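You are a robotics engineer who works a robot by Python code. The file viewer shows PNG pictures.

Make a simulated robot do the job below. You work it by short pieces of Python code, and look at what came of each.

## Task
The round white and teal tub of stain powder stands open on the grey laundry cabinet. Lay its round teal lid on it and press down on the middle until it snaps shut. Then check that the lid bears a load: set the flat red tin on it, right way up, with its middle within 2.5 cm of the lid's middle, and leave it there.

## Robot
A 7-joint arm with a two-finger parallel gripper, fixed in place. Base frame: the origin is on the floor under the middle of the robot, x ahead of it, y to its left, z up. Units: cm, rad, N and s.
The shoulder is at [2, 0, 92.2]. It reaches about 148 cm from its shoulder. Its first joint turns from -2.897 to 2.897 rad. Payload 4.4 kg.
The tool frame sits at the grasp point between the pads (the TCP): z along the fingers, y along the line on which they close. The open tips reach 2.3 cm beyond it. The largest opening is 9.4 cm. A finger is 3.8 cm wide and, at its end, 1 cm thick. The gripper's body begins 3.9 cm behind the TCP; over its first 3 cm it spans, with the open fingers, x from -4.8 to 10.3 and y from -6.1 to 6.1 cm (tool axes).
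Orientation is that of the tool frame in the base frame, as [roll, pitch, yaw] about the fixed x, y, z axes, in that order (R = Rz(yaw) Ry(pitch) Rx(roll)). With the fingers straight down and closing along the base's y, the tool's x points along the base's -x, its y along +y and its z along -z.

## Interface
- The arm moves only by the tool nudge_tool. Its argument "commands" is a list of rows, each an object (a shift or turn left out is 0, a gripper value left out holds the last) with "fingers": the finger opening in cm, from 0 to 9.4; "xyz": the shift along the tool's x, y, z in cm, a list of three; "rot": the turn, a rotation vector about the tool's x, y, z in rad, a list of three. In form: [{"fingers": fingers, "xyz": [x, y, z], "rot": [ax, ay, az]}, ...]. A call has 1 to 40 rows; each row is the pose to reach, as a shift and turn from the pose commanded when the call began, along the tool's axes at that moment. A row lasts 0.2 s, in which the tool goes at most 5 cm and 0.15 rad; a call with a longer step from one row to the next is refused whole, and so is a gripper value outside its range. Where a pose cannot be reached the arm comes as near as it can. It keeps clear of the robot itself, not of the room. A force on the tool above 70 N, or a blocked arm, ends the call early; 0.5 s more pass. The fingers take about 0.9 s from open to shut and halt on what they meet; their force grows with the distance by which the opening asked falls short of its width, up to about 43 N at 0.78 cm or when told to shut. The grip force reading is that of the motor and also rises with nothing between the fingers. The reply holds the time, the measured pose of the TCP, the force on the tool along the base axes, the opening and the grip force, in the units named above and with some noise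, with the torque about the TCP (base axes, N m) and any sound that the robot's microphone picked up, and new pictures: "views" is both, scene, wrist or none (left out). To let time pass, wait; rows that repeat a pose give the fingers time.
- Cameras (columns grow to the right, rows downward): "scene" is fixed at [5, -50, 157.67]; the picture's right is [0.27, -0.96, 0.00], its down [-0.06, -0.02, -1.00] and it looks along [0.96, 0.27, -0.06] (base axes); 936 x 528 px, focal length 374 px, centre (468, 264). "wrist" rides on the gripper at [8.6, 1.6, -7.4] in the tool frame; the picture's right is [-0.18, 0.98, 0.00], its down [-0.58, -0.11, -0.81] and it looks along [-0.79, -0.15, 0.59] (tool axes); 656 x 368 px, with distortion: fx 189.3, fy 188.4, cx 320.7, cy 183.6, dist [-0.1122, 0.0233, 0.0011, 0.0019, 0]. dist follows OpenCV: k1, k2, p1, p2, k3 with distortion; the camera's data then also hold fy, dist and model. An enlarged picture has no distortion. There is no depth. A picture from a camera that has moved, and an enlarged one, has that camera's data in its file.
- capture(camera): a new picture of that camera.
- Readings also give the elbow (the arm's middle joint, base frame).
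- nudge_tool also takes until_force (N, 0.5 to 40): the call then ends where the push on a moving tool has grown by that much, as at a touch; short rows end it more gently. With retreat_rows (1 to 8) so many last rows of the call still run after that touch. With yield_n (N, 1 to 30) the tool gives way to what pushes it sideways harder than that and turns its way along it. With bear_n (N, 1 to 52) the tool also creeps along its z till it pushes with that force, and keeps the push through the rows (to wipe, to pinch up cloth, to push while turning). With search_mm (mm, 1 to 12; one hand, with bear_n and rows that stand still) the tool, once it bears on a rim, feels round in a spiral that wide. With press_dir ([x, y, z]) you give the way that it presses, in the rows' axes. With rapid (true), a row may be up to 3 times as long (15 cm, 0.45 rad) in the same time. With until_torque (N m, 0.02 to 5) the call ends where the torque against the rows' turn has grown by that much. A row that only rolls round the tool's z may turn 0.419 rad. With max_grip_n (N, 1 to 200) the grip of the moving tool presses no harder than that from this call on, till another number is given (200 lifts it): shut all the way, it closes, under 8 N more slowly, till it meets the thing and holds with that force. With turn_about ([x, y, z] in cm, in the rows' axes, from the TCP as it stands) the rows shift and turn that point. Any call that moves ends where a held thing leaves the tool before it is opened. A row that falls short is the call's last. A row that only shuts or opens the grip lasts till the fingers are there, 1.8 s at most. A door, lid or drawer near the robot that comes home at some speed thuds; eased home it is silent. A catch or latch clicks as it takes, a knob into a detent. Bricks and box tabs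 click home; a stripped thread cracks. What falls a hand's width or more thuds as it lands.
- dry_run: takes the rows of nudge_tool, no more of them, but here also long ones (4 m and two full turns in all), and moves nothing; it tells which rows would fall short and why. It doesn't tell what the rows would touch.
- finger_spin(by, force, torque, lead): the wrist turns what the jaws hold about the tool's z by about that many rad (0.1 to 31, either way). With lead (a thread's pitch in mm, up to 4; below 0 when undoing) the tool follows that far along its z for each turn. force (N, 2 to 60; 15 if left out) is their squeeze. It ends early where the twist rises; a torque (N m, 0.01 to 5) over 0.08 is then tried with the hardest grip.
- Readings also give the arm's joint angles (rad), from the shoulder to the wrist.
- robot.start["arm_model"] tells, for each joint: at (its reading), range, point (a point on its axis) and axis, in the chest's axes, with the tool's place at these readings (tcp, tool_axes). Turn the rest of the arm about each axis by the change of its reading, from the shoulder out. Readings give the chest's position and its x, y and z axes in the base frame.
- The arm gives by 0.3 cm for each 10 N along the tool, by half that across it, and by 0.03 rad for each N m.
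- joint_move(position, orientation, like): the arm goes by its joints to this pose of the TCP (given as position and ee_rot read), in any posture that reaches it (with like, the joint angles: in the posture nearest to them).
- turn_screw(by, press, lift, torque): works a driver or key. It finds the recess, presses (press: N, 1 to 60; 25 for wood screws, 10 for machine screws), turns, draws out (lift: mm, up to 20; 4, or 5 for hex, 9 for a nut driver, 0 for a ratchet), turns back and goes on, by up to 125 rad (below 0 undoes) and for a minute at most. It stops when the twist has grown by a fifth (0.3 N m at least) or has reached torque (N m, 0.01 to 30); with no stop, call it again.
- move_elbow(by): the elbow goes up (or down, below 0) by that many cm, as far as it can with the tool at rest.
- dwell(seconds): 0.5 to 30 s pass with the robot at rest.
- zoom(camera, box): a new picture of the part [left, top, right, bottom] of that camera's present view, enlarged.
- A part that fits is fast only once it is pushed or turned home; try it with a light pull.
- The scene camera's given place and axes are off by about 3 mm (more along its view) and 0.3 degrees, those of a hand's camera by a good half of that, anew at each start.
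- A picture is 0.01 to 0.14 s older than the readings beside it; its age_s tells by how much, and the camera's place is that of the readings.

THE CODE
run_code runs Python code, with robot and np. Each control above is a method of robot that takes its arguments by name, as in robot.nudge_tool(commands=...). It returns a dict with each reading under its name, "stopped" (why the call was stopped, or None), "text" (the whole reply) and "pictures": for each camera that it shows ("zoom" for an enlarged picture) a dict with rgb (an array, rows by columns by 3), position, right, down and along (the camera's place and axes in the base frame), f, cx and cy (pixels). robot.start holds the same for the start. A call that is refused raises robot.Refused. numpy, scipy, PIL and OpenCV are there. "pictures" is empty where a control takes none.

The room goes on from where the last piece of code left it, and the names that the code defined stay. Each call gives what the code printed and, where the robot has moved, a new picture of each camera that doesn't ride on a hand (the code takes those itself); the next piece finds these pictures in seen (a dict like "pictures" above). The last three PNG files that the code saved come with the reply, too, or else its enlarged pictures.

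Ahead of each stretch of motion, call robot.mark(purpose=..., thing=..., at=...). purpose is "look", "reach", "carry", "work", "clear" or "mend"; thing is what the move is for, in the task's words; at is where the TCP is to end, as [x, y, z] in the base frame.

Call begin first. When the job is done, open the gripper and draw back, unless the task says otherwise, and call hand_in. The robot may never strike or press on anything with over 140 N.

Request:
begin()

```text
The code runs in /workdir/runs/start0.
time_s: 0.0
position: [69.7, 50.2, 112.57]
ee_rot: [3.14, 0.0, -3.141]
force: [-0.2, -0.3, 0.4]
ft_torque: [-0.01, -0.03, 0.01]
gripper_width: 9.4
grasp_force: 0.1
joint angles: [-0.639, 0.218, 0.227, 1.59, 0.0, 1.107, 0.639]
elbow: [23.38, 15.57, 153.43]
chest position: [-0.04, 0.05, 92.32]
chest axes: [[1.0, -0.0002, 0.0], [0.0002, 1.0, 0.0], [0.0, 0.0, 1.0]]
at 0 s; pictures: scene
```

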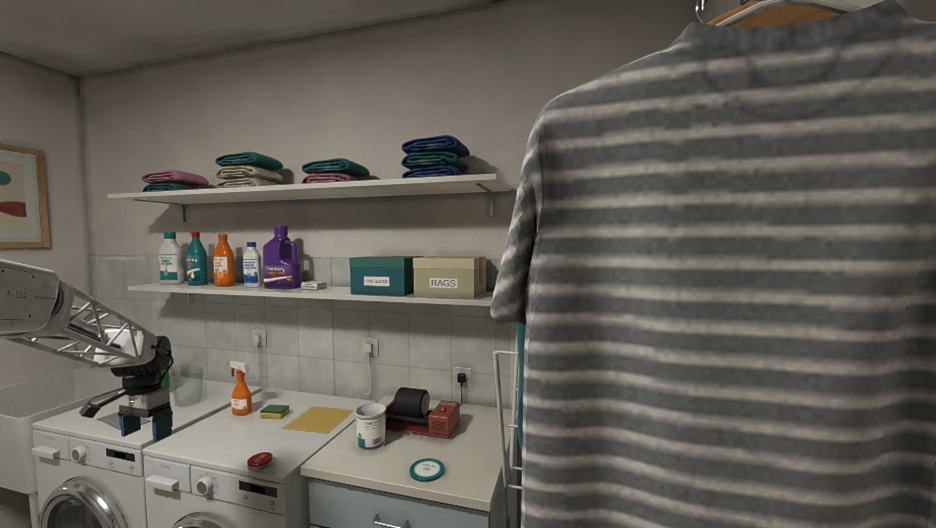

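```python
from PIL import Image
print(robot.start.keys())
print(robot.start['arm_model'])
def sv(p,n): Image.fromarray(np.asarray(p['rgb']).astype(np.uint8)).save(n)
z1=robot.zoom(camera='scene',box=[230,370,510,528]); p=z1['pictures']['zoom']; sv(p,'z1.png'); print({k:v for k,v in p.items() if k!='rgb'}, p['rgb'].shape)
z2=robot.zoom(camera='scene',box=[320,395,476,490]); p=z2['pictures']['zoom']; sv(p,'z2.png'); print({k:v for k,v in p.items() if k!='rgb'}, p['rgb'].shape)
w0=robot.capture(camera='wrist'); p=w0['pictures']['wrist']; sv(p,'w0.png'); print({k:v for k,v in p.items() if k!='rgb'})
print(w0['text'])
```

```text
dict_keys(['stopped', 'text', 'time_s', 'position', 'ee_rot', 'force', 'ft_torque', 'gripper_width', 'grasp_force', 'joint angles', 'elbow', 'chest position', 'chest axes', 'pictures', 'arm_model'])
{'at': [-0.63809, 0.21886, 0.22637, 1.5893, 0.00017, 1.10689, 0.63809], 'range': [[-2.86234, 2.86234], [-1.46608, 2.05949], [-0.45379, 1.65806], [0.03491, 2.56563], [-2.86234, 2.86234], [-2.00713, 2.00713], [-3.00197, 3.00197]], 'point': [[2.0, 0.0, -22.19], [2.0, 0.0, 0.0], [7.89, 4.37, 32.99], [23.14, 15.67, 61.39], [39.24, 27.62, 56.83], [69.72, 50.22, 37.85], [69.72, 50.22, 30.85]], 'axis': [[0.0, 0.0, -1.0], [-0.5957, 0.8032, 0.0], [-0.5957, 0.8032, 0.0], [-0.5957, 0.8032, 0.0], [0.7184, 0.5328, -0.4473], [-0.5956, 0.8033, 0.0001], [0.0, 0.0001, -1.0]], 'slides': [False, False, False, False, False, False, False], 'tcp': [69.72, 50.22, 20.15], 'tool_axes': [[-1.0, 0.0, 0.0], [0.0, 1.0, 0.0001], [0.0, 0.0001, -1.0]]}
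{'position': array([  5.  , -50.  , 157.67]), 'right': array([ 0.2736, -0.9619,  0.    ]), 'down': array([-0.0567, -0.0161, -0.9983]), 'along': array([ 0.9602,  0.2731, -0.0589]), 'f': 1248.4, 'cx': 795.5, 'cy': -354.2, 'age_s': 0.04} (528, 936, 3)
{'position': array([  5.  , -50.  , 157.67]), 'right': array([ 0.2736, -0.9619,  0.    ]), 'down': array([-0.0567, -0.0161, -0.9983]), 'along': array([ 0.9602,  0.2731, -0.0589]), 'f': 2076.4, 'cx': 857.1, 'cy': -728.1, 'age_s': 0.04} (528, 936, 3)
{'position': array([ 61.14,  51.75, 119.92]), 'right': array([1.826e-01, 9.832e-01, 5.000e-04]), 'down': array([ 0.5808, -0.1083,  0.8068]), 'along': array([ 0.7933, -0.147 , -0.5908]), 'f': 189.3, 'cx': 320.7, 'cy': 183.6, 'fy': 188.4, 'dist': array([-0.1122,  0.0233,  0.0011,  0.0019,  0.    ]), 'model': 'radial', 'age_s': 0.036}
taken
at 0 s; pictures: z1.png, z2.png, w0.png
```

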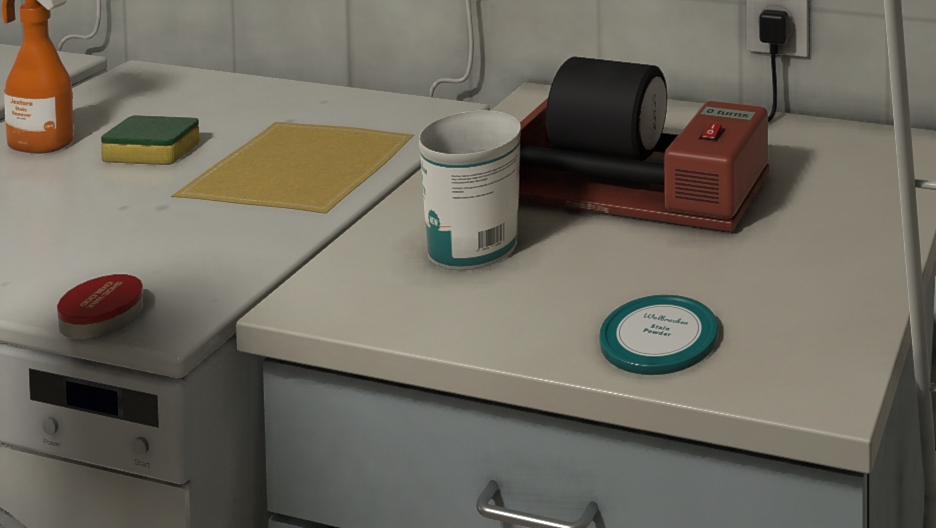

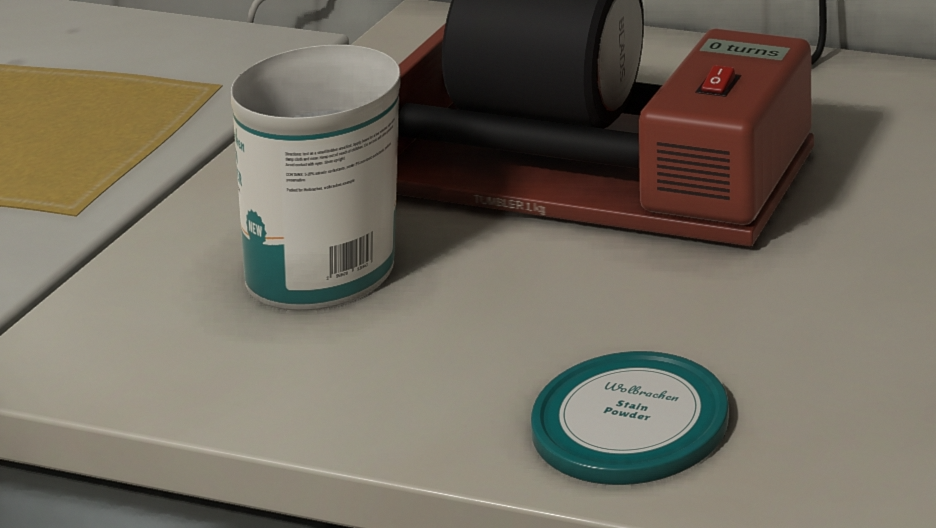

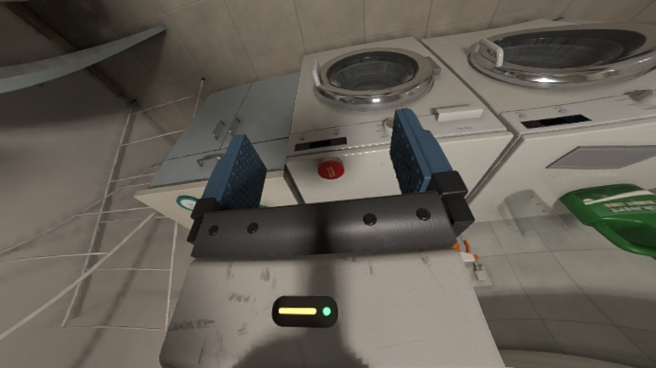

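```python
def zm(cam,box,n):
    z=robot.zoom(camera=cam,box=box); p=z['pictures']['zoom']; sv(p,n); print(n,{k:(np.round(v,4).tolist() if not isinstance(v,str) else v) for k,v in p.items() if k!='rgb'}, p['rgb'].shape); return p
a_tin=zm('scene',[220,438,300,483],'a_tin.png')
b_tin=zm('wrist',[290,145,380,196],'b_tin.png')
b_lid=zm('wrist',[125,160,235,222],'b_lid.png')
```

```text
a_tin.png {'position': [5.0, -50.0, 157.67], 'right': [0.2736, -0.9619, 0.0], 'down': [-0.0567, -0.0161, -0.9983], 'along': [0.9602, 0.2731, -0.0589], 'f': 4371.0, 'cx': 2901.6, 'cy': -2035.0, 'age_s': 0.04} (528, 936, 3)
b_tin.png {'position': [61.14, 51.75, 119.92], 'right': [0.1826, 0.9832, 0.0005], 'down': [0.5808, -0.1083, 0.8068], 'along': [0.7933, -0.147, -0.5908], 'f': 1359.6, 'cx': 223.2, 'cy': 282.7, 'age_s': 0.036} (373, 656, 3)
b_lid.png {'position': [61.14, 51.75, 119.92], 'right': [0.1826, 0.9832, 0.0005], 'down': [0.5808, -0.1083, 0.8068], 'along': [0.7933, -0.147, -0.5908], 'f': 925.5, 'cx': 1086.2, 'cy': 146.9, 'age_s': 0.036} (373, 656, 3)
at 0 s; pictures: a_tin.png, b_tin.png, b_lid.png
```

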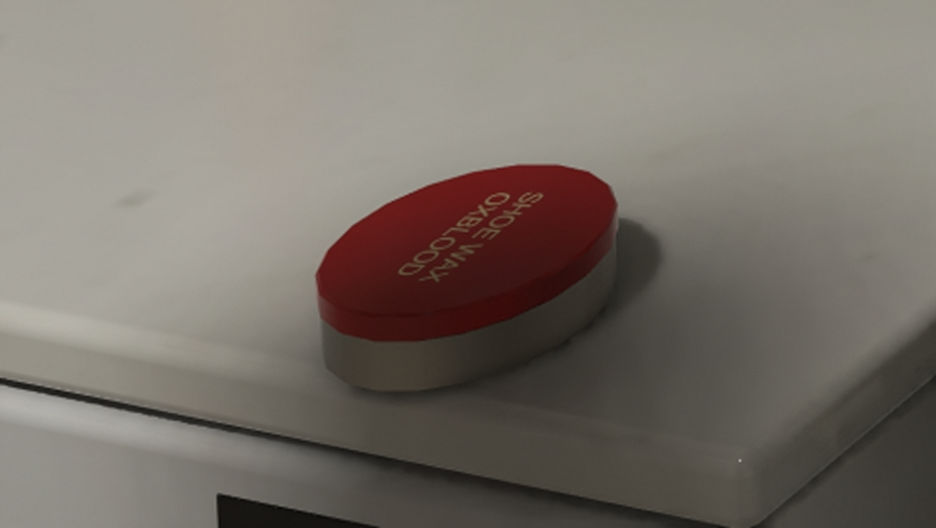

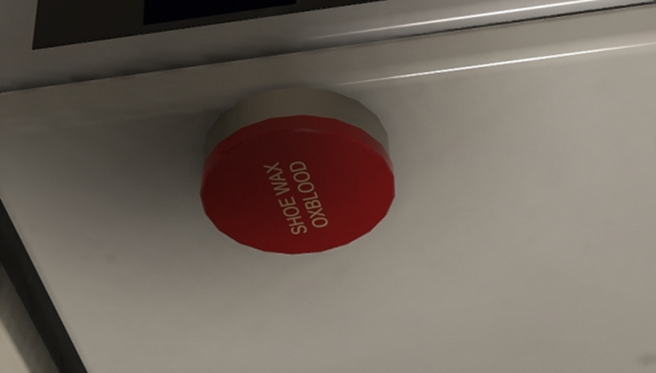

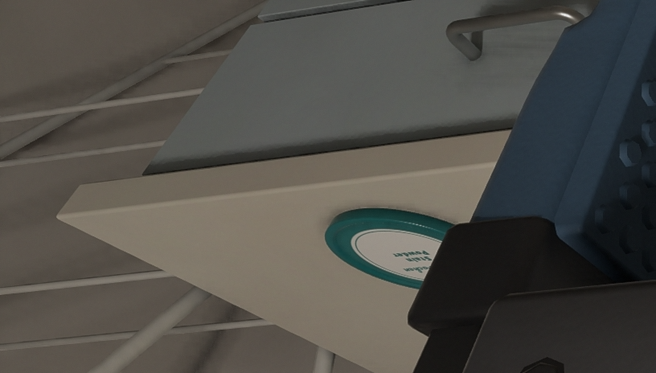

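```python
import cv2
from scipy.spatial.transform import Rotation as Rot
from scipy.optimize import least_squares
def ray(p,u,v):
    if 'dist' in p and p.get('dist') is not None:
        K=np.array([[p['f'],0,p['cx']],[0,p.get('fy',p['f']),p['cy']],[0,0,1]])
        x,y=cv2.undistortPointsIter(np.array([[[u,v]]],float),K,np.array(p['dist'],float),None,None,(cv2.TERM_CRITERIA_COUNT|cv2.TERM_CRITERIA_EPS,100,1e-9))[0,0]
    else:
        x=(u-p['cx'])/p['f']; y=(v-p['cy'])/p['f']
    d=np.array(p['along'])+x*np.array(p['right'])+y*np.array(p['down'])
    return np.array(p['position'],float), d/np.linalg.norm(d)
def proj(p,P):
    P=np.atleast_2d(P)-np.array(p['position'])
    M=np.array([p['right'],p['down'],p['along']]).T
    c=np.linalg.solve(M,P.T).T
    x=c[:,0]/c[:,2]; y=c[:,1]/c[:,2]
    if 'dist' in p and p.get('dist') is not None:
        k1,k2,p1,p2,k3=p['dist']; r2=x*x+y*y; s=1+k1*r2+k2*r2**2+k3*r2**3
        x,y=x*s+2*p1*x*y+p2*(r2+2*x*x), y*s+p1*(r2+2*y*y)+2*p2*x*y
    return np.c_[p['cx']+p['f']*x, p['cy']+p.get('fy',p['f'])*y]
def tri(*rs):
    A=np.zeros((3,3)); b=np.zeros(3)
    for o,d in rs:
        M=np.eye(3)-np.outer(d,d); A+=M; b+=M@o
    P=np.linalg.solve(A,b)
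    return P,[float(np.linalg.norm(np.cross(P-o,d))) for o,d in rs]
def onz(p,u,v,z):
    o,d=ray(p,u,v); return o+d*(z-o[2])/d[2]
Z1=z1['pictures']['zoom']; Z2=z2['pictures']['zoom']
print('tin',tri(ray(a_tin,468,238),ray(b_tin,298,190)))
print('tin S',tri(ray(a_tin,531,195),ray(b_tin,299,231)))
print('corner',tri(ray(Z1,870,441),ray(b_lid,57,217)))
print('lid',tri(ray(Z2,631,406),ray(b_lid,417,259)))
a_lid=zm('scene',[392,449,464,490],'a_lid.png')
a_tub=zm('scene',[325,399,420,453],'a_tub.png')
```

```text
tin (array([99.75173783, 47.42630537, 87.28982115]), [0.013612553310115821, 0.013612553310112295])
tin S (array([101.76109541,  47.17038576,  87.52608189]), [0.06859553463866051, 0.06859553463865178])
corner (array([102.10021365, -28.77080814,  85.80592333]), [0.1003600354068549, 0.10036003540686471])
lid (array([110.32975213,  -6.76545241,  86.83179417]), [0.07282631854953275, 0.07282631854951566])
a_lid.png {'position': [5.0, -50.0, 157.67], 'right': [0.2736, -0.9619, 0.0], 'down': [-0.0567, -0.0161, -0.9983], 'along': [0.9602, 0.2731, -0.0589], 'f': 4811.1, 'cx': 983.1, 'cy': -2382.4, 'age_s': 0.04} (528, 936, 3)
a_tub.png {'position': [5.0, -50.0, 157.67], 'right': [0.2736, -0.9619, 0.0], 'down': [-0.0567, -0.0161, -0.9983], 'along': [0.9602, 0.2731, -0.0589], 'f': 3652.9, 'cx': 1401.8, 'cy': -1320.0, 'age_s': 0.04} (528, 936, 3)
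at 0 s; pictures: a_lid.png, a_tub.png
```

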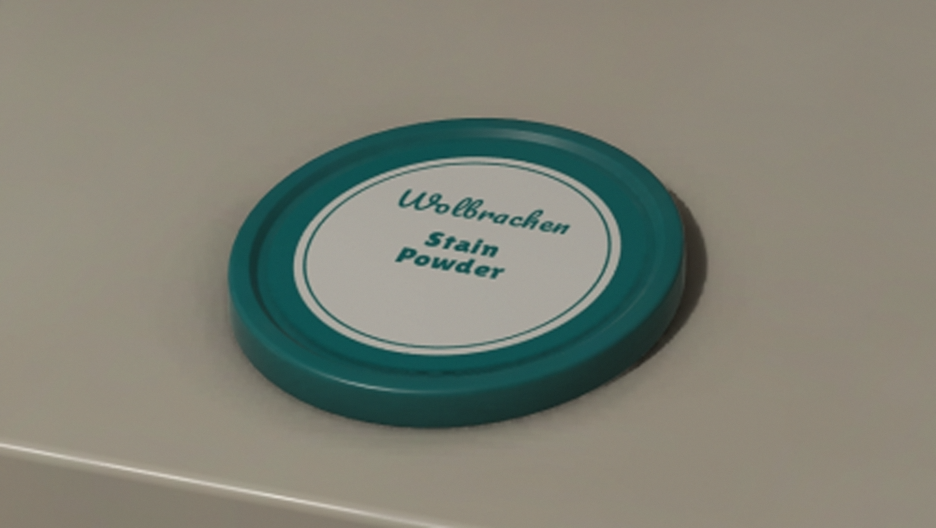

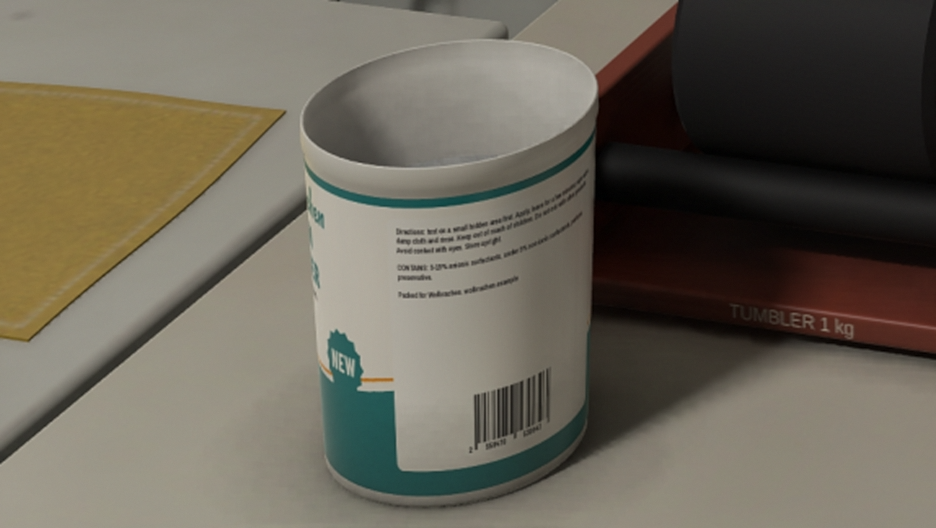

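```python
def circ(p,pts,z):
    P=np.array([onz(p,u,v,z) for u,v in pts])[:,:2]
    r=least_squares(lambda q:np.linalg.norm(P-q[:2],axis=1)-q[2],[*P.mean(0),4])
    return np.round(r.x,2), round(float(np.std(r.fun)),3)
print('lid label',circ(a_lid,[(293,268),(470,156),(621,243),(440,355),(340,335),(580,180),(350,190),(570,315)],86.8))
print('lid top',circ(a_lid,[(228,275),(475,118),(685,235),(400,395),(300,165),(620,152),(280,355),(600,345)],87.1))
print('lid bottom',circ(a_lid,[(233,325),(280,388),(350,419),(420,428),(500,420),(580,390),(650,340),(684,280)],85.9))
print('tub bottom',circ(a_tub,[(326,468),(350,492),(390,504),(430,506),(490,497),(540,478),(575,452),(587,428)],85.9))
for z in (97,98,99,100):
    print('tub top',z,circ(a_tub,[(300,122),(330,83),(400,50),(480,39),(550,47),(598,85),(570,128),(500,157),(420,168),(340,158)],z))
print('tin top',circ(a_tin,[(316,277),(326,250),(380,206),(440,180),(520,164),(590,173),(617,205),(590,243),(500,292),(400,314),(330,303)],87.4))
print('tin top w',circ(b_tin,[(200,195),(212,225),(255,248),(295,254),(350,241),(390,208),(394,182),(360,143),(300,129),(240,143)],87.4))
for z in (84.5,85,85.5): print('tin bottom',z,circ(a_tin,[(325,366),(355,386),(400,391),(450,385),(520,363),(570,337),(605,308)],z))
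```

```text
lid label (array([110.25,  -6.76,   3.97]), 0.062)
lid top (array([109.9 ,  -6.85,   5.49]), 0.079)
lid bottom (array([110.44,  -6.62,   5.48]), 0.072)
tub bottom (array([119.93,  18.54,   4.69]), 0.018)
tub top 97 (array([122.59,  20.12,   5.34]), 0.054)
tub top 98 (array([120.65,  18.97,   5.25]), 0.053)
tub top 99 (array([118.71,  17.81,   5.16]), 0.052)
tub top 100 (array([116.77,  16.65,   5.07]), 0.051)
tin top (array([99.68, 47.38,  3.62]), 0.047)
tin top w (array([99.87, 47.36,  3.59]), 0.03)
tin bottom 84.5 (array([100.71,  48.37,   3.69]), 0.023)
tin bottom 85 (array([100.05,  47.7 ,   3.66]), 0.023)
tin bottom 85.5 (array([99.4 , 47.03,  3.64]), 0.023)
at 0 s; pictures: none, as the robot has not moved
```

```python
g1=zm('scene',[60,360,220,450],'g1.png')
g2=zm('wrist',[180,90,480,230],'g2.png')
g3=zm('wrist',[170,188,215,214],'g3.png')
```

```text
g1.png {'position': [5.0, -50.0, 157.67], 'right': [0.2736, -0.9619, 0.0], 'down': [-0.0567, -0.0161, -0.9983], 'along': [0.9602, 0.2731, -0.0589], 'f': 2185.5, 'cx': 2386.8, 'cy': -560.8, 'age_s': 0.04} (528, 936, 3)
g2.png {'position': [61.14, 51.75, 119.92], 'right': [0.1826, 0.9832, 0.0005], 'down': [0.5808, -0.1083, 0.8068], 'along': [0.7933, -0.147, -0.5908], 'f': 374.9, 'cx': 307.4, 'cy': 240.0, 'age_s': 0.036} (373, 656, 3)
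g3.png {'position': [61.14, 51.75, 119.92], 'right': [0.1826, 0.9832, 0.0005], 'down': [0.5808, -0.1083, 0.8068], 'along': [0.7933, -0.147, -0.5908], 'f': 2323.4, 'cx': 2005.0, 'cy': -43.1, 'age_s': 0.036} (373, 656, 3)
at 0 s; pictures: g1.png, g2.png, g3.png
```

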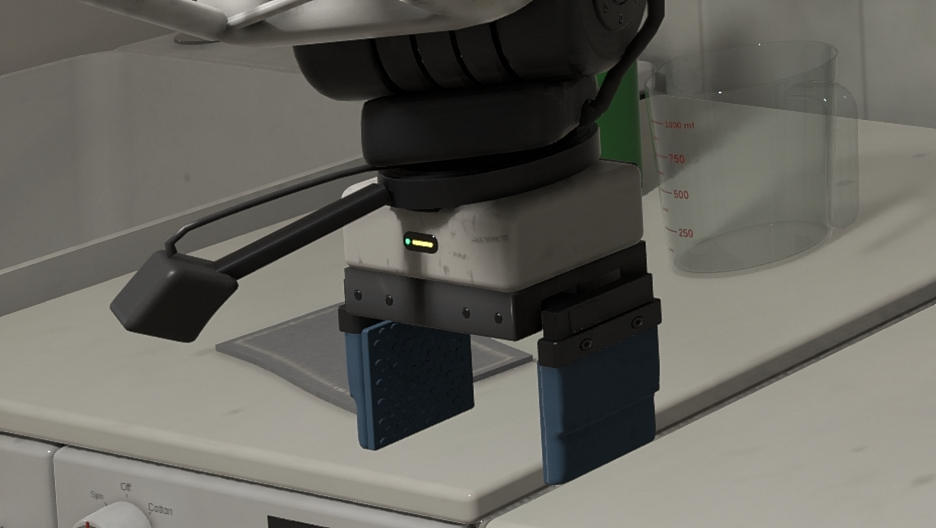

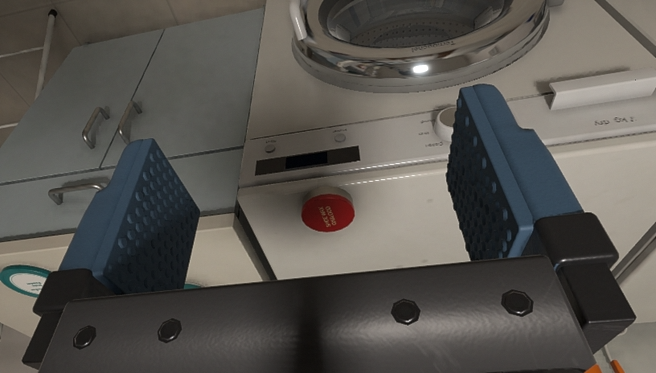

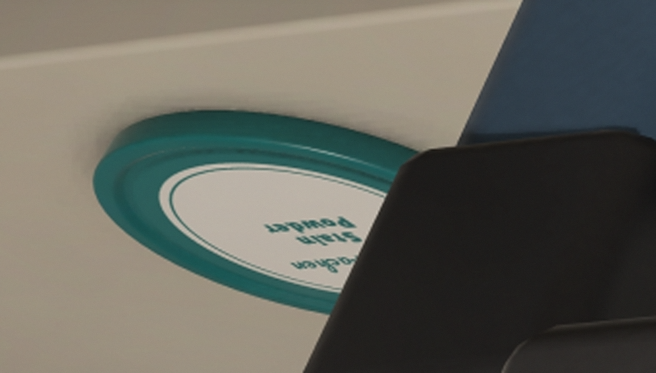

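```python
from scipy.spatial.transform import Slerp
from scipy.interpolate import CubicSpline
RD=np.array([[-1,0,0],[0,1,0],[0,0,-1.]])
last=robot.start
def pose(r=None):
    r=r or last
    return np.array(r['position'],float), Rot.from_euler('xyz',r['ee_rot']).as_matrix()
def show(r):
    print({k:(np.round(r[k],3).tolist() if k!='stopped' else r[k]) for k in ('stopped','time_s','position','ee_rot','force','ft_torque','gripper_width','grasp_force') if k in r})
def profile(n,a=0.3):
    t=np.linspace(0,1,2001); v=np.minimum(1,np.minimum(t,1-t)/a); v=0.5-0.5*np.cos(np.pi*v)
    s=np.cumsum(v); s=(s-s[0])/(s[-1]-s[0]); return np.interp(np.arange(1,n+1)/n,t,s)
def bez(ctrl,m=400):
    from math import comb
    ctrl=np.array(ctrl,float); n=len(ctrl)-1; t=np.linspace(0,1,m)[:,None]
    return sum(comb(n,i)*t**i*(1-t)**(n-i)*ctrl[i] for i in range(n+1))
def plan(P1,R1=None,via=(),step=4.5,f=None,f0=None,n=None,a=0.3,rs=(0,1),fs=(0,0.7)):
    P0,R0=pose()
    if R1 is None: R1=R0
    C=bez([P0,*via,P1]); L=np.r_[0,np.cumsum(np.linalg.norm(np.diff(C,axis=0),axis=1))]
    rv=Rot.from_matrix(R0.T@R1).as_rotvec()
    if n is None: n=int(max(2,np.ceil(L[-1]/step/(1-a)),np.ceil(np.linalg.norm(rv)/0.13/(1-a)/(rs[1]-rs[0]))))
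    rows=[]
    if f0 is None: f0=last['gripper_width']
    for s in profile(n,a):
        P=np.array([np.interp(s*L[-1],L,C[:,i]) for i in range(3)]) if L[-1]>1e-6 else P0
        k=np.clip((s-rs[0])/(rs[1]-rs[0]),0,1)
        row={'xyz':(R0.T@(P-P0)).tolist(),'rot':(rv*k).tolist()}
        if f is not None: row['fingers']=float(np.clip(f0+(f-f0)*np.clip((s-fs[0])/(fs[1]-fs[0]),0,1),0,9.4))
        rows.append(row)
    return rows
def run(rows,**k):
    global last
    last=robot.nudge_tool(commands=rows,**k); print(last['text']); return last
tgt=[106.5,-0.5,100.0]
rows=plan(tgt,RD,via=[[97,10,110]])
print(len(rows)); print(robot.dry_run(commands=rows)['text'])
```

```text
21
every row is in reach
at 0 s; pictures: scene
```

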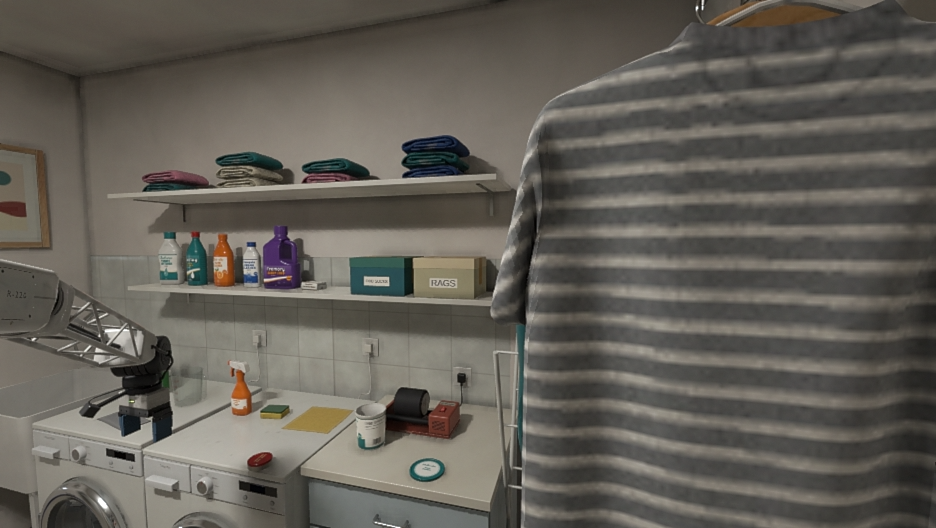

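```python
S=robot.start['pictures']['scene']
print('wall',onz(S,497,407,86))
tgt=[107,-3.5,96.0]
robot.mark(purpose='reach',thing='round teal lid',at=tgt)
r=run(plan(tgt,RD,via=[[99,7,110]]),views='wrist')
W1=r['pictures']['wrist']; sv(W1,'w1.png')
print(proj(W1,[[110.3,-6.7,87],[120.3,18.7,98.3]]))
c=proj(W1,[110.3,-6.7,87])[0]
L1=zm('wrist',[c[0]-90,c[1]-55,c[0]+90,c[1]+47],'l1.png')
```

```text
wall [160.96916147 -18.75337891  86.        ]
time_s: 4.9
position: [106.99, -3.6, 95.92]
ee_rot: [3.14, 0.0, -3.141]
force: [0.4, -0.5, -0.1]
ft_torque: [0.01, 0.04, -0.03]
gripper_width: 9.4
grasp_force: 0.1
joint angles: [0.035, 0.607, 0.236, 1.222, 0.0, 1.077, -0.035]
elbow: [49.92, -1.58, 138.8]
joints allow a turn about the tool's z of: [2.967, -2.967]
chest position: [-0.04, 0.05, 92.32]
chest axes: [[1.0, 0.0, 0.0], [0.0, 1.0, 0.0], [0.0, 0.0, 1.0]]
[[298.55287729 129.6625386 ]
 [554.80855562 245.3449429 ]]
l1.png {'position': [98.38, -2.1, 103.36], 'right': [0.182, 0.9833, -0.0002], 'down': [0.5826, -0.1076, 0.8057], 'along': [0.7922, -0.1468, -0.5924], 'f': 630.0, 'cx': 412.3, 'cy': 396.2, 'age_s': 0.034} (373, 656, 3)
at 5 s; pictures: scene, w1.png, l1.png
```

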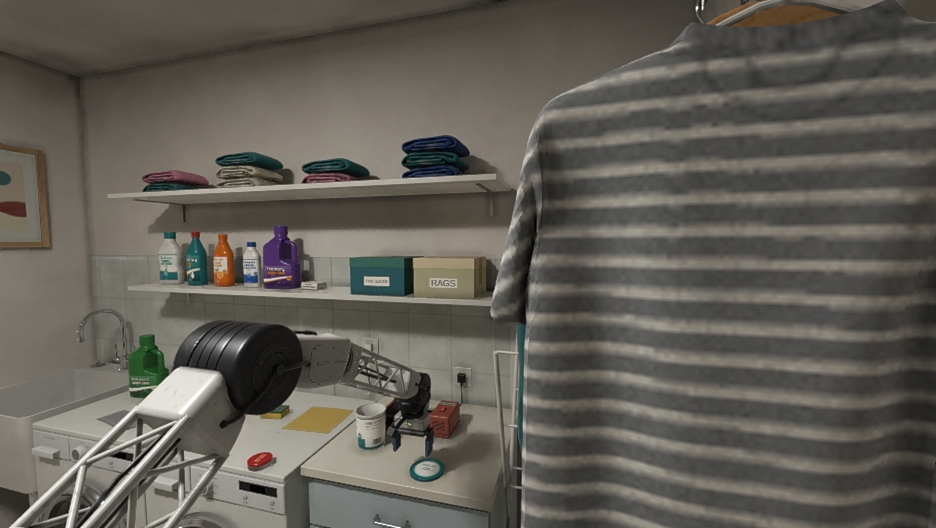

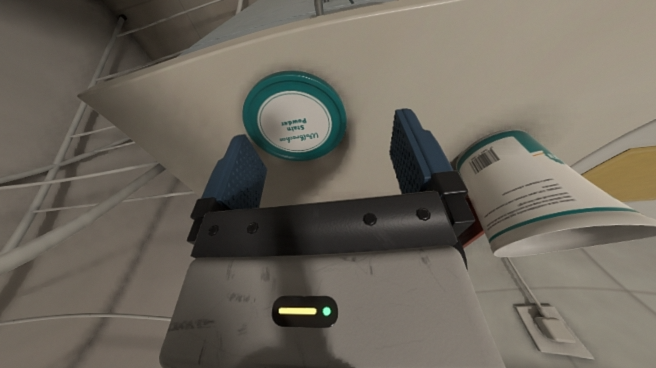

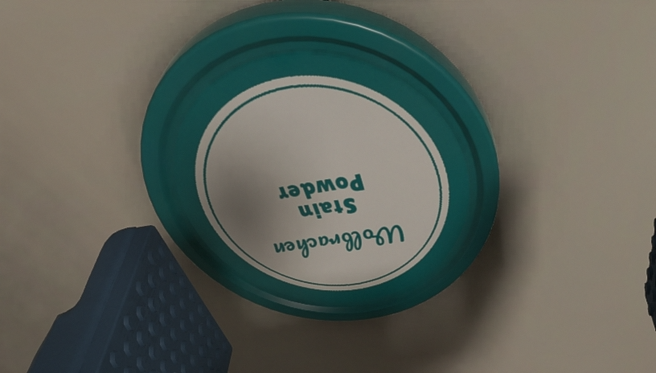

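```python
def zmavg(cam,box,n,k=4,up=1.5,gain=1.0):
    ps=[robot.zoom(camera=cam,box=box)['pictures']['zoom'] for _ in range(k)]
    p=dict(ps[0]); p['rgb']=np.mean([q['rgb'] for q in ps],0)
    for key in ('position','right','down','along'): p[key]=np.mean([q[key] for q in ps],0)
    if n:
        im=np.clip(p['rgb']*gain,0,255).astype(np.uint8)
        if up!=1: im=cv2.resize(im,None,fx=up,fy=up,interpolation=cv2.INTER_CUBIC)
        Image.fromarray(im).save(n)
    print(n,p['f'],p['cx'],p['cy'],np.round(p['position'],2))
    return p
L2=zmavg('wrist',[205,64,385,168],'l2.png',up=2,gain=1.5)
L3=zmavg('wrist',[265,132,335,168],'l3.png',up=2,gain=2)
L4=zmavg('wrist',[255,66,335,106],'l4.png',up=2,gain=2)
```

```text
l2.png 607.0 423.1 423.5 [ 98.38  -2.1  103.36]
l3.png 1739.5 523.2 501.8 [ 98.38  -2.1  103.36]
l4.png 1461.2 541.5 979.5 [ 98.38  -2.1  103.36]
at 5 s; pictures: l2.png, l3.png, l4.png
```

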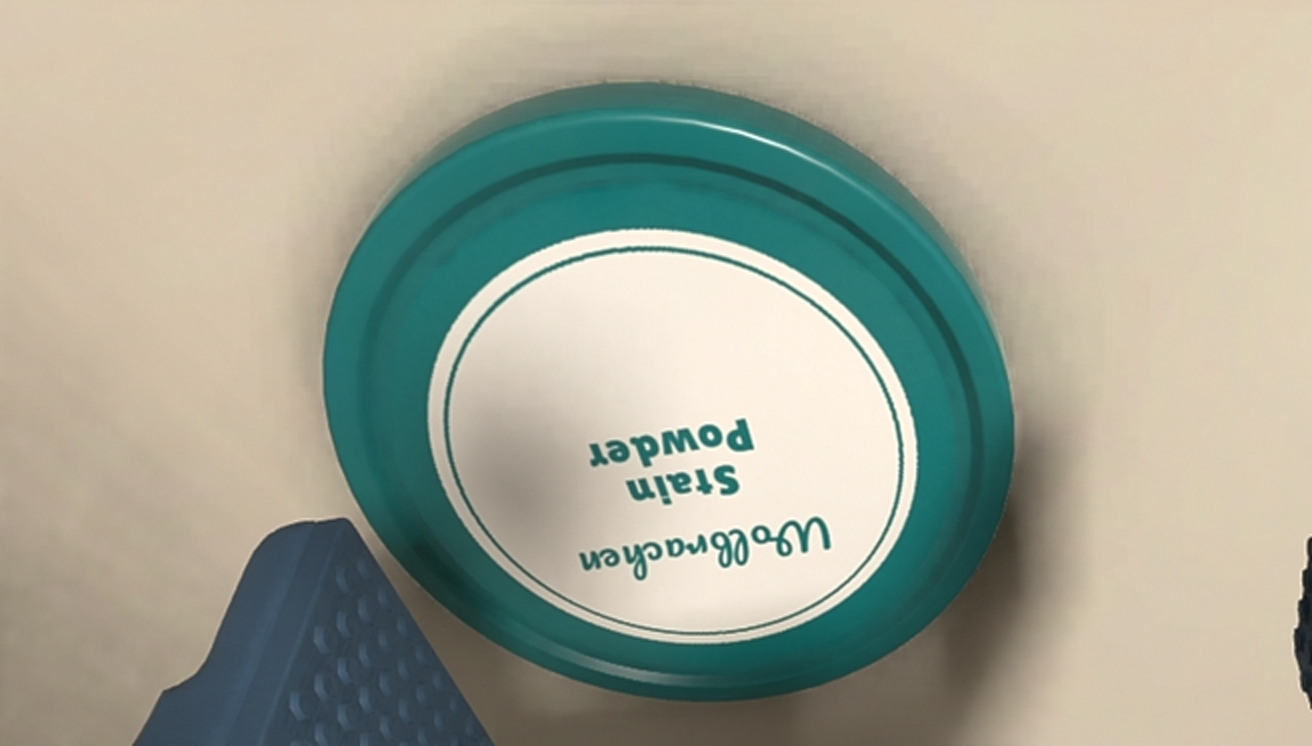

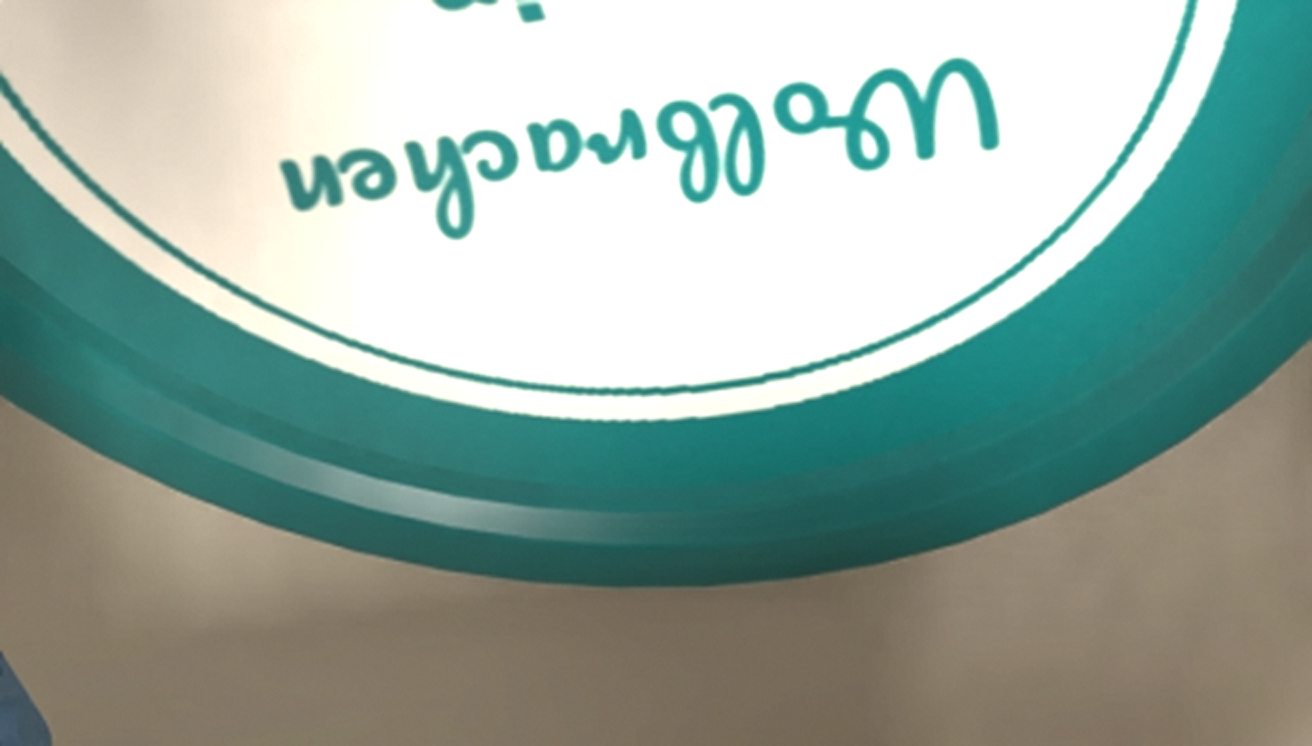

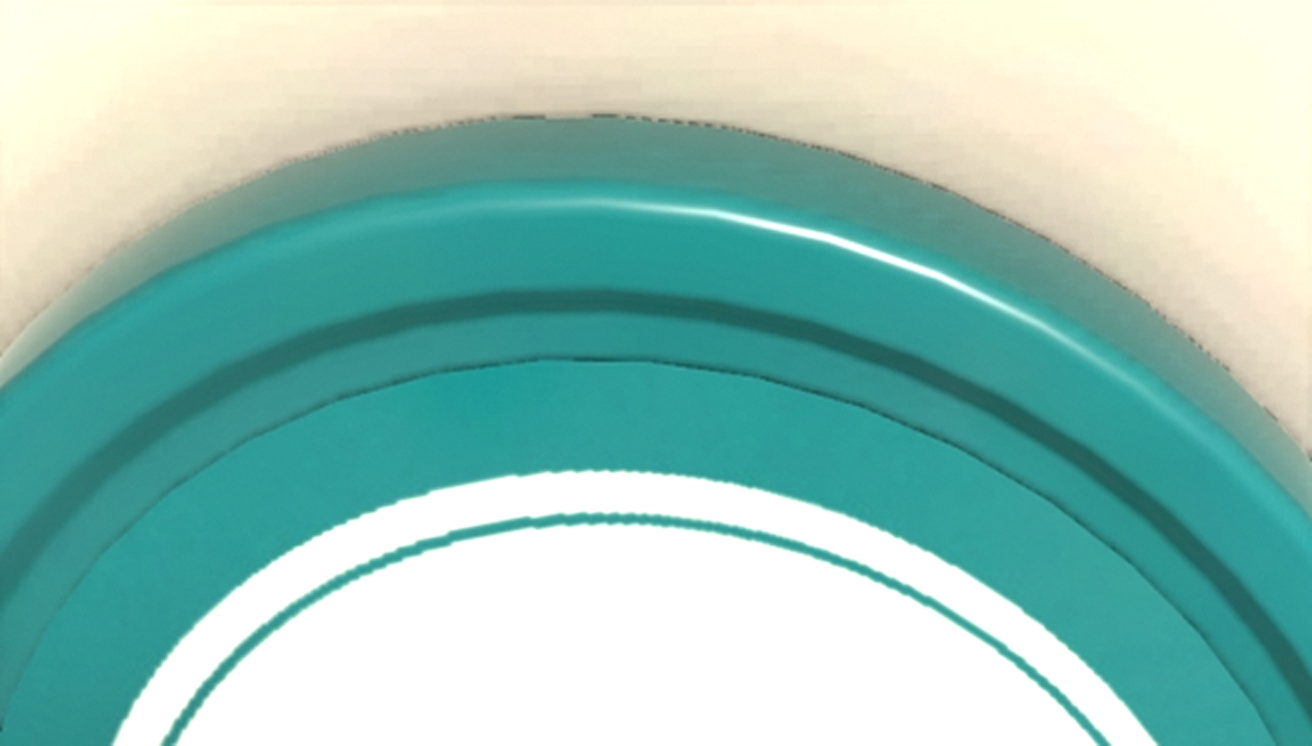

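```python
h=lambda pts:[((u+0.5)/2-0.5,(v+0.5)/2-0.5) for u,v in pts]
print('i dot',tri(ray(L3,*h([(531,12)])[0]),ray(a_lid,479,241)))
print('corner',tri(ray(W1,78,95),ray(Z1,870,441)),tri(ray(W1,78,95),ray(b_lid,57,217)))
for z in (86,86.5,87):
    print(z,'label',circ(L2,h([(428,410),(640,228),(917,460),(700,644),(500,275),(820,295),(480,548),(860,590)]),z))
z=86.3
for nm,p,pts in (('far',L3,[(640,421),(640,487),(640,512),(640,543),(640,587)]),('near',L4,[(590,470),(590,360),(590,311),(590,289),(590,203),(590,180),(590,117)])):
    print(nm,[np.round(onz(p,u,v,z)[:2],2).tolist() for u,v in h(pts)])
G1=zmavg('scene',[335,400,491,488],'g1.png',up=1.5,gain=1.5)
T1=zmavg('wrist',[440,120,656,270],'t1.png',up=2,gain=1.3)
F1=zmavg('wrist',[190,85,470,235],'f1.png',up=2,gain=1.6)
```

```text
i dot (array([110.25128501,  -7.30025873,  87.12822508]), [0.04121411853728392, 0.04121411853727713])
corner (array([101.87132594, -28.73554711,  85.87505358]), [0.1965521509278027, 0.19655215092781328]) (array([101.71303909, -28.1801566 ,  86.01274818]), [0.04006749023069152, 0.040067490230691345])
86 label (array([110.46,  -7.29,   4.07]), 0.036)
86.5 label (array([110.11,  -7.14,   3.95]), 0.035)
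87 label (array([109.77,  -6.99,   3.84]), 0.034)
far [[114.17, -7.82], [114.77, -7.99], [115.01, -8.06], [115.31, -8.14], [115.74, -8.26]]
near [[106.28, -6.49], [105.69, -6.29], [105.43, -6.21], [105.32, -6.17], [104.9, -6.03], [104.79, -6.0], [104.49, -5.9]]
g1.png 2241.5 798.0 -816.0 [  5.   -50.   157.67]
t1.png 408.9 -176.2 159.2 [ 98.38  -2.1  103.36]
f1.png 403.7 305.9 244.1 [ 98.38  -2.1  103.36]
at 5 s; pictures: g1.png, t1.png, f1.png
```

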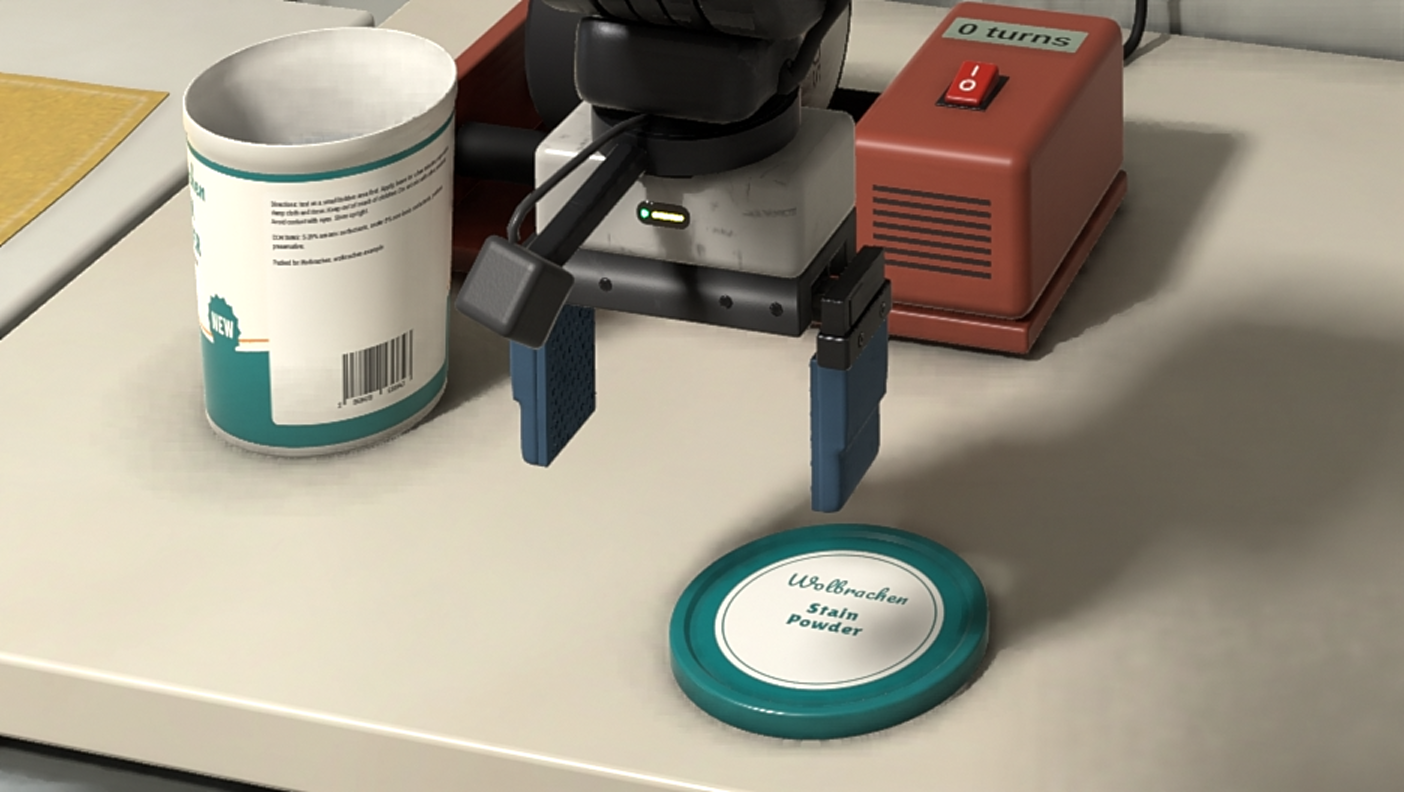

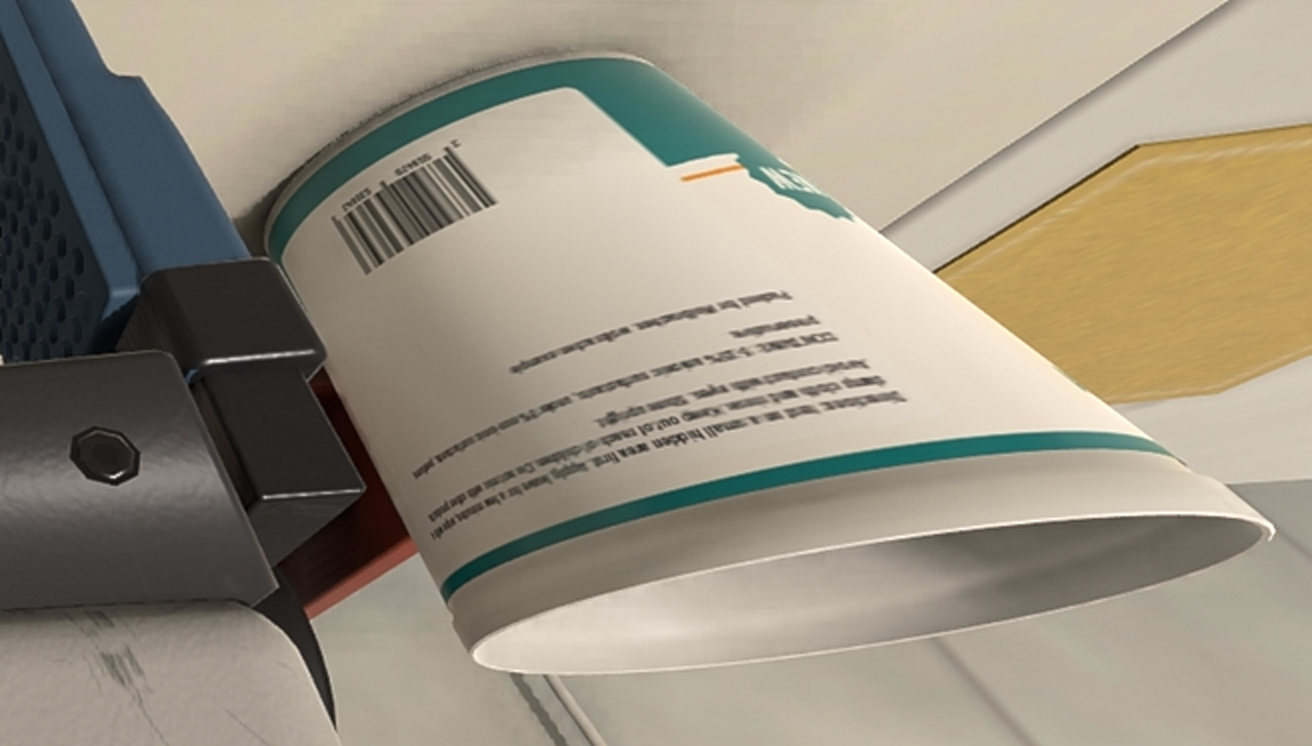

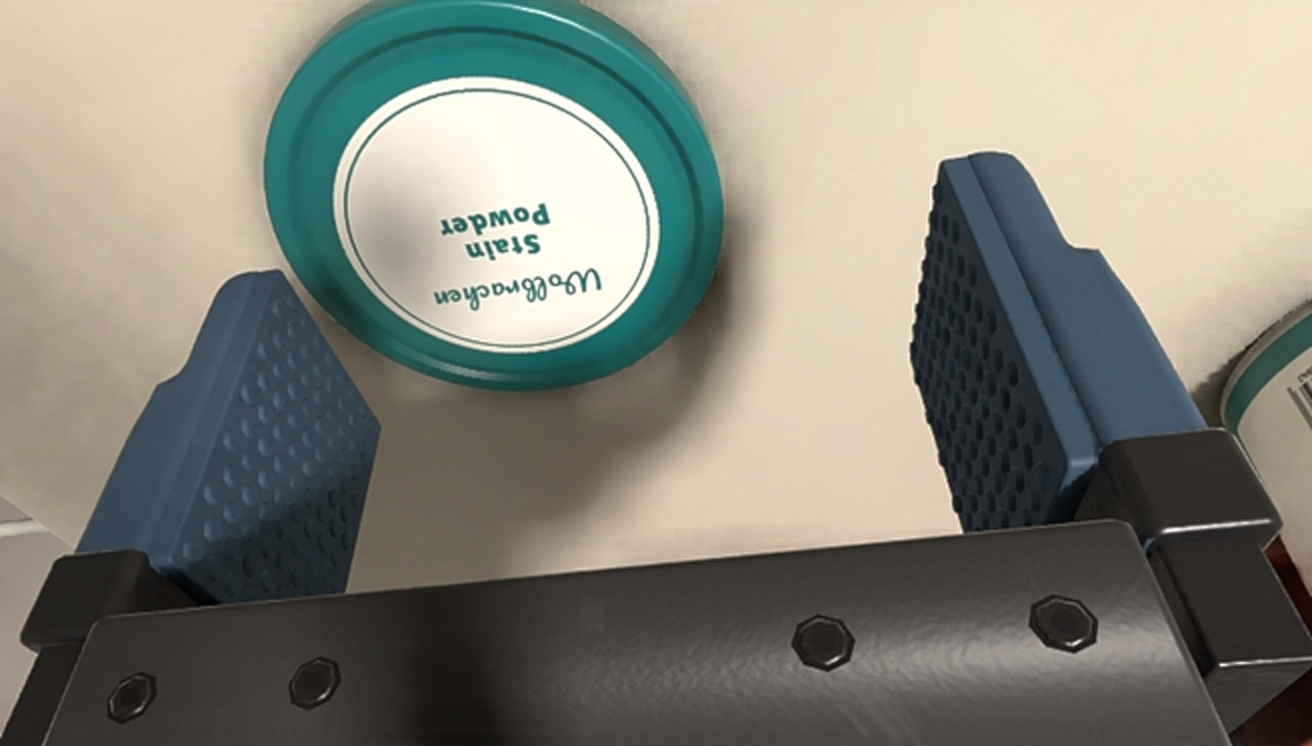

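```python
P,R=pose()
fc=np.array([[1.9,-4.7,2.3],[-1.9,-4.7,2.3],[1.9,4.7,2.3],[-1.9,4.7,2.3]])
print((proj(F1,P+fc@R.T)+0.5)*2-0.5)
print((proj(G1,P+fc@R.T)+0.5)*1.5-0.5)
P0,R0=pose(robot.start)
print(proj(g1,P0+fc@R0.T))
h15=lambda pts:[((u+0.5)/1.5-0.5,(v+0.5)/1.5-0.5) for u,v in pts]
for nm,a,b in (('orange end',(393,380),(682,179)),('bar TL',(473,394),(497,203)),('bar TR',(550,367),(366,274)),('D',(396,231),(905,400))):
    print(nm,tri(ray(a_tub,*a),ray(T1,*h([b])[0])))
tubpts=h([(472,655),(520,618),(620,584),(760,552),(900,531),(1050,517),(1180,513),(1272,529),(1200,567),(1050,610),(900,641),(750,662),(600,673),(510,672)])
for z in (98,98.3,98.6,99): print(z,circ(T1,tubpts,z))
```

```text
[[284.69760461 268.33970244]
 [387.70231269 431.56323613]
 [945.08689329 163.07077869]
 [912.67208423 366.25114289]]
[[812.67158166 516.80918109]
 [855.23382611 455.23883748]
 [554.2341513  472.74427184]
 [603.89629918 413.88487247]]
[[556.74755039 474.07096107]
 [653.11437033 428.31857799]
 [392.41432973 441.22467923]
 [492.48078083 397.95725195]]
orange end (array([115.22387419,  18.2194385 ,  90.23756183]), [0.1807691831356736, 0.18076918313565107])
bar TL (array([116.33635148,  15.68697491,  89.48447729]), [0.2239230717953756, 0.22392307179538531])
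bar TR (array([119.11186429,  14.20539934,  89.25298858]), [0.22348797551399077, 0.22348797551400545])
D (array([115.23226864,  18.04480144,  95.77654961]), [0.06199037029481889, 0.06199037029485227])
98 (array([120.53,  18.8 ,   5.51]), 0.137)
98.3 (array([119.29,  17.63,   5.2 ]), 0.129)
98.6 (array([118.05,  16.46,   4.89]), 0.121)
99 (array([116.4 ,  14.9 ,   4.48]), 0.111)
at 5 s; pictures: none, as the robot has not moved
```

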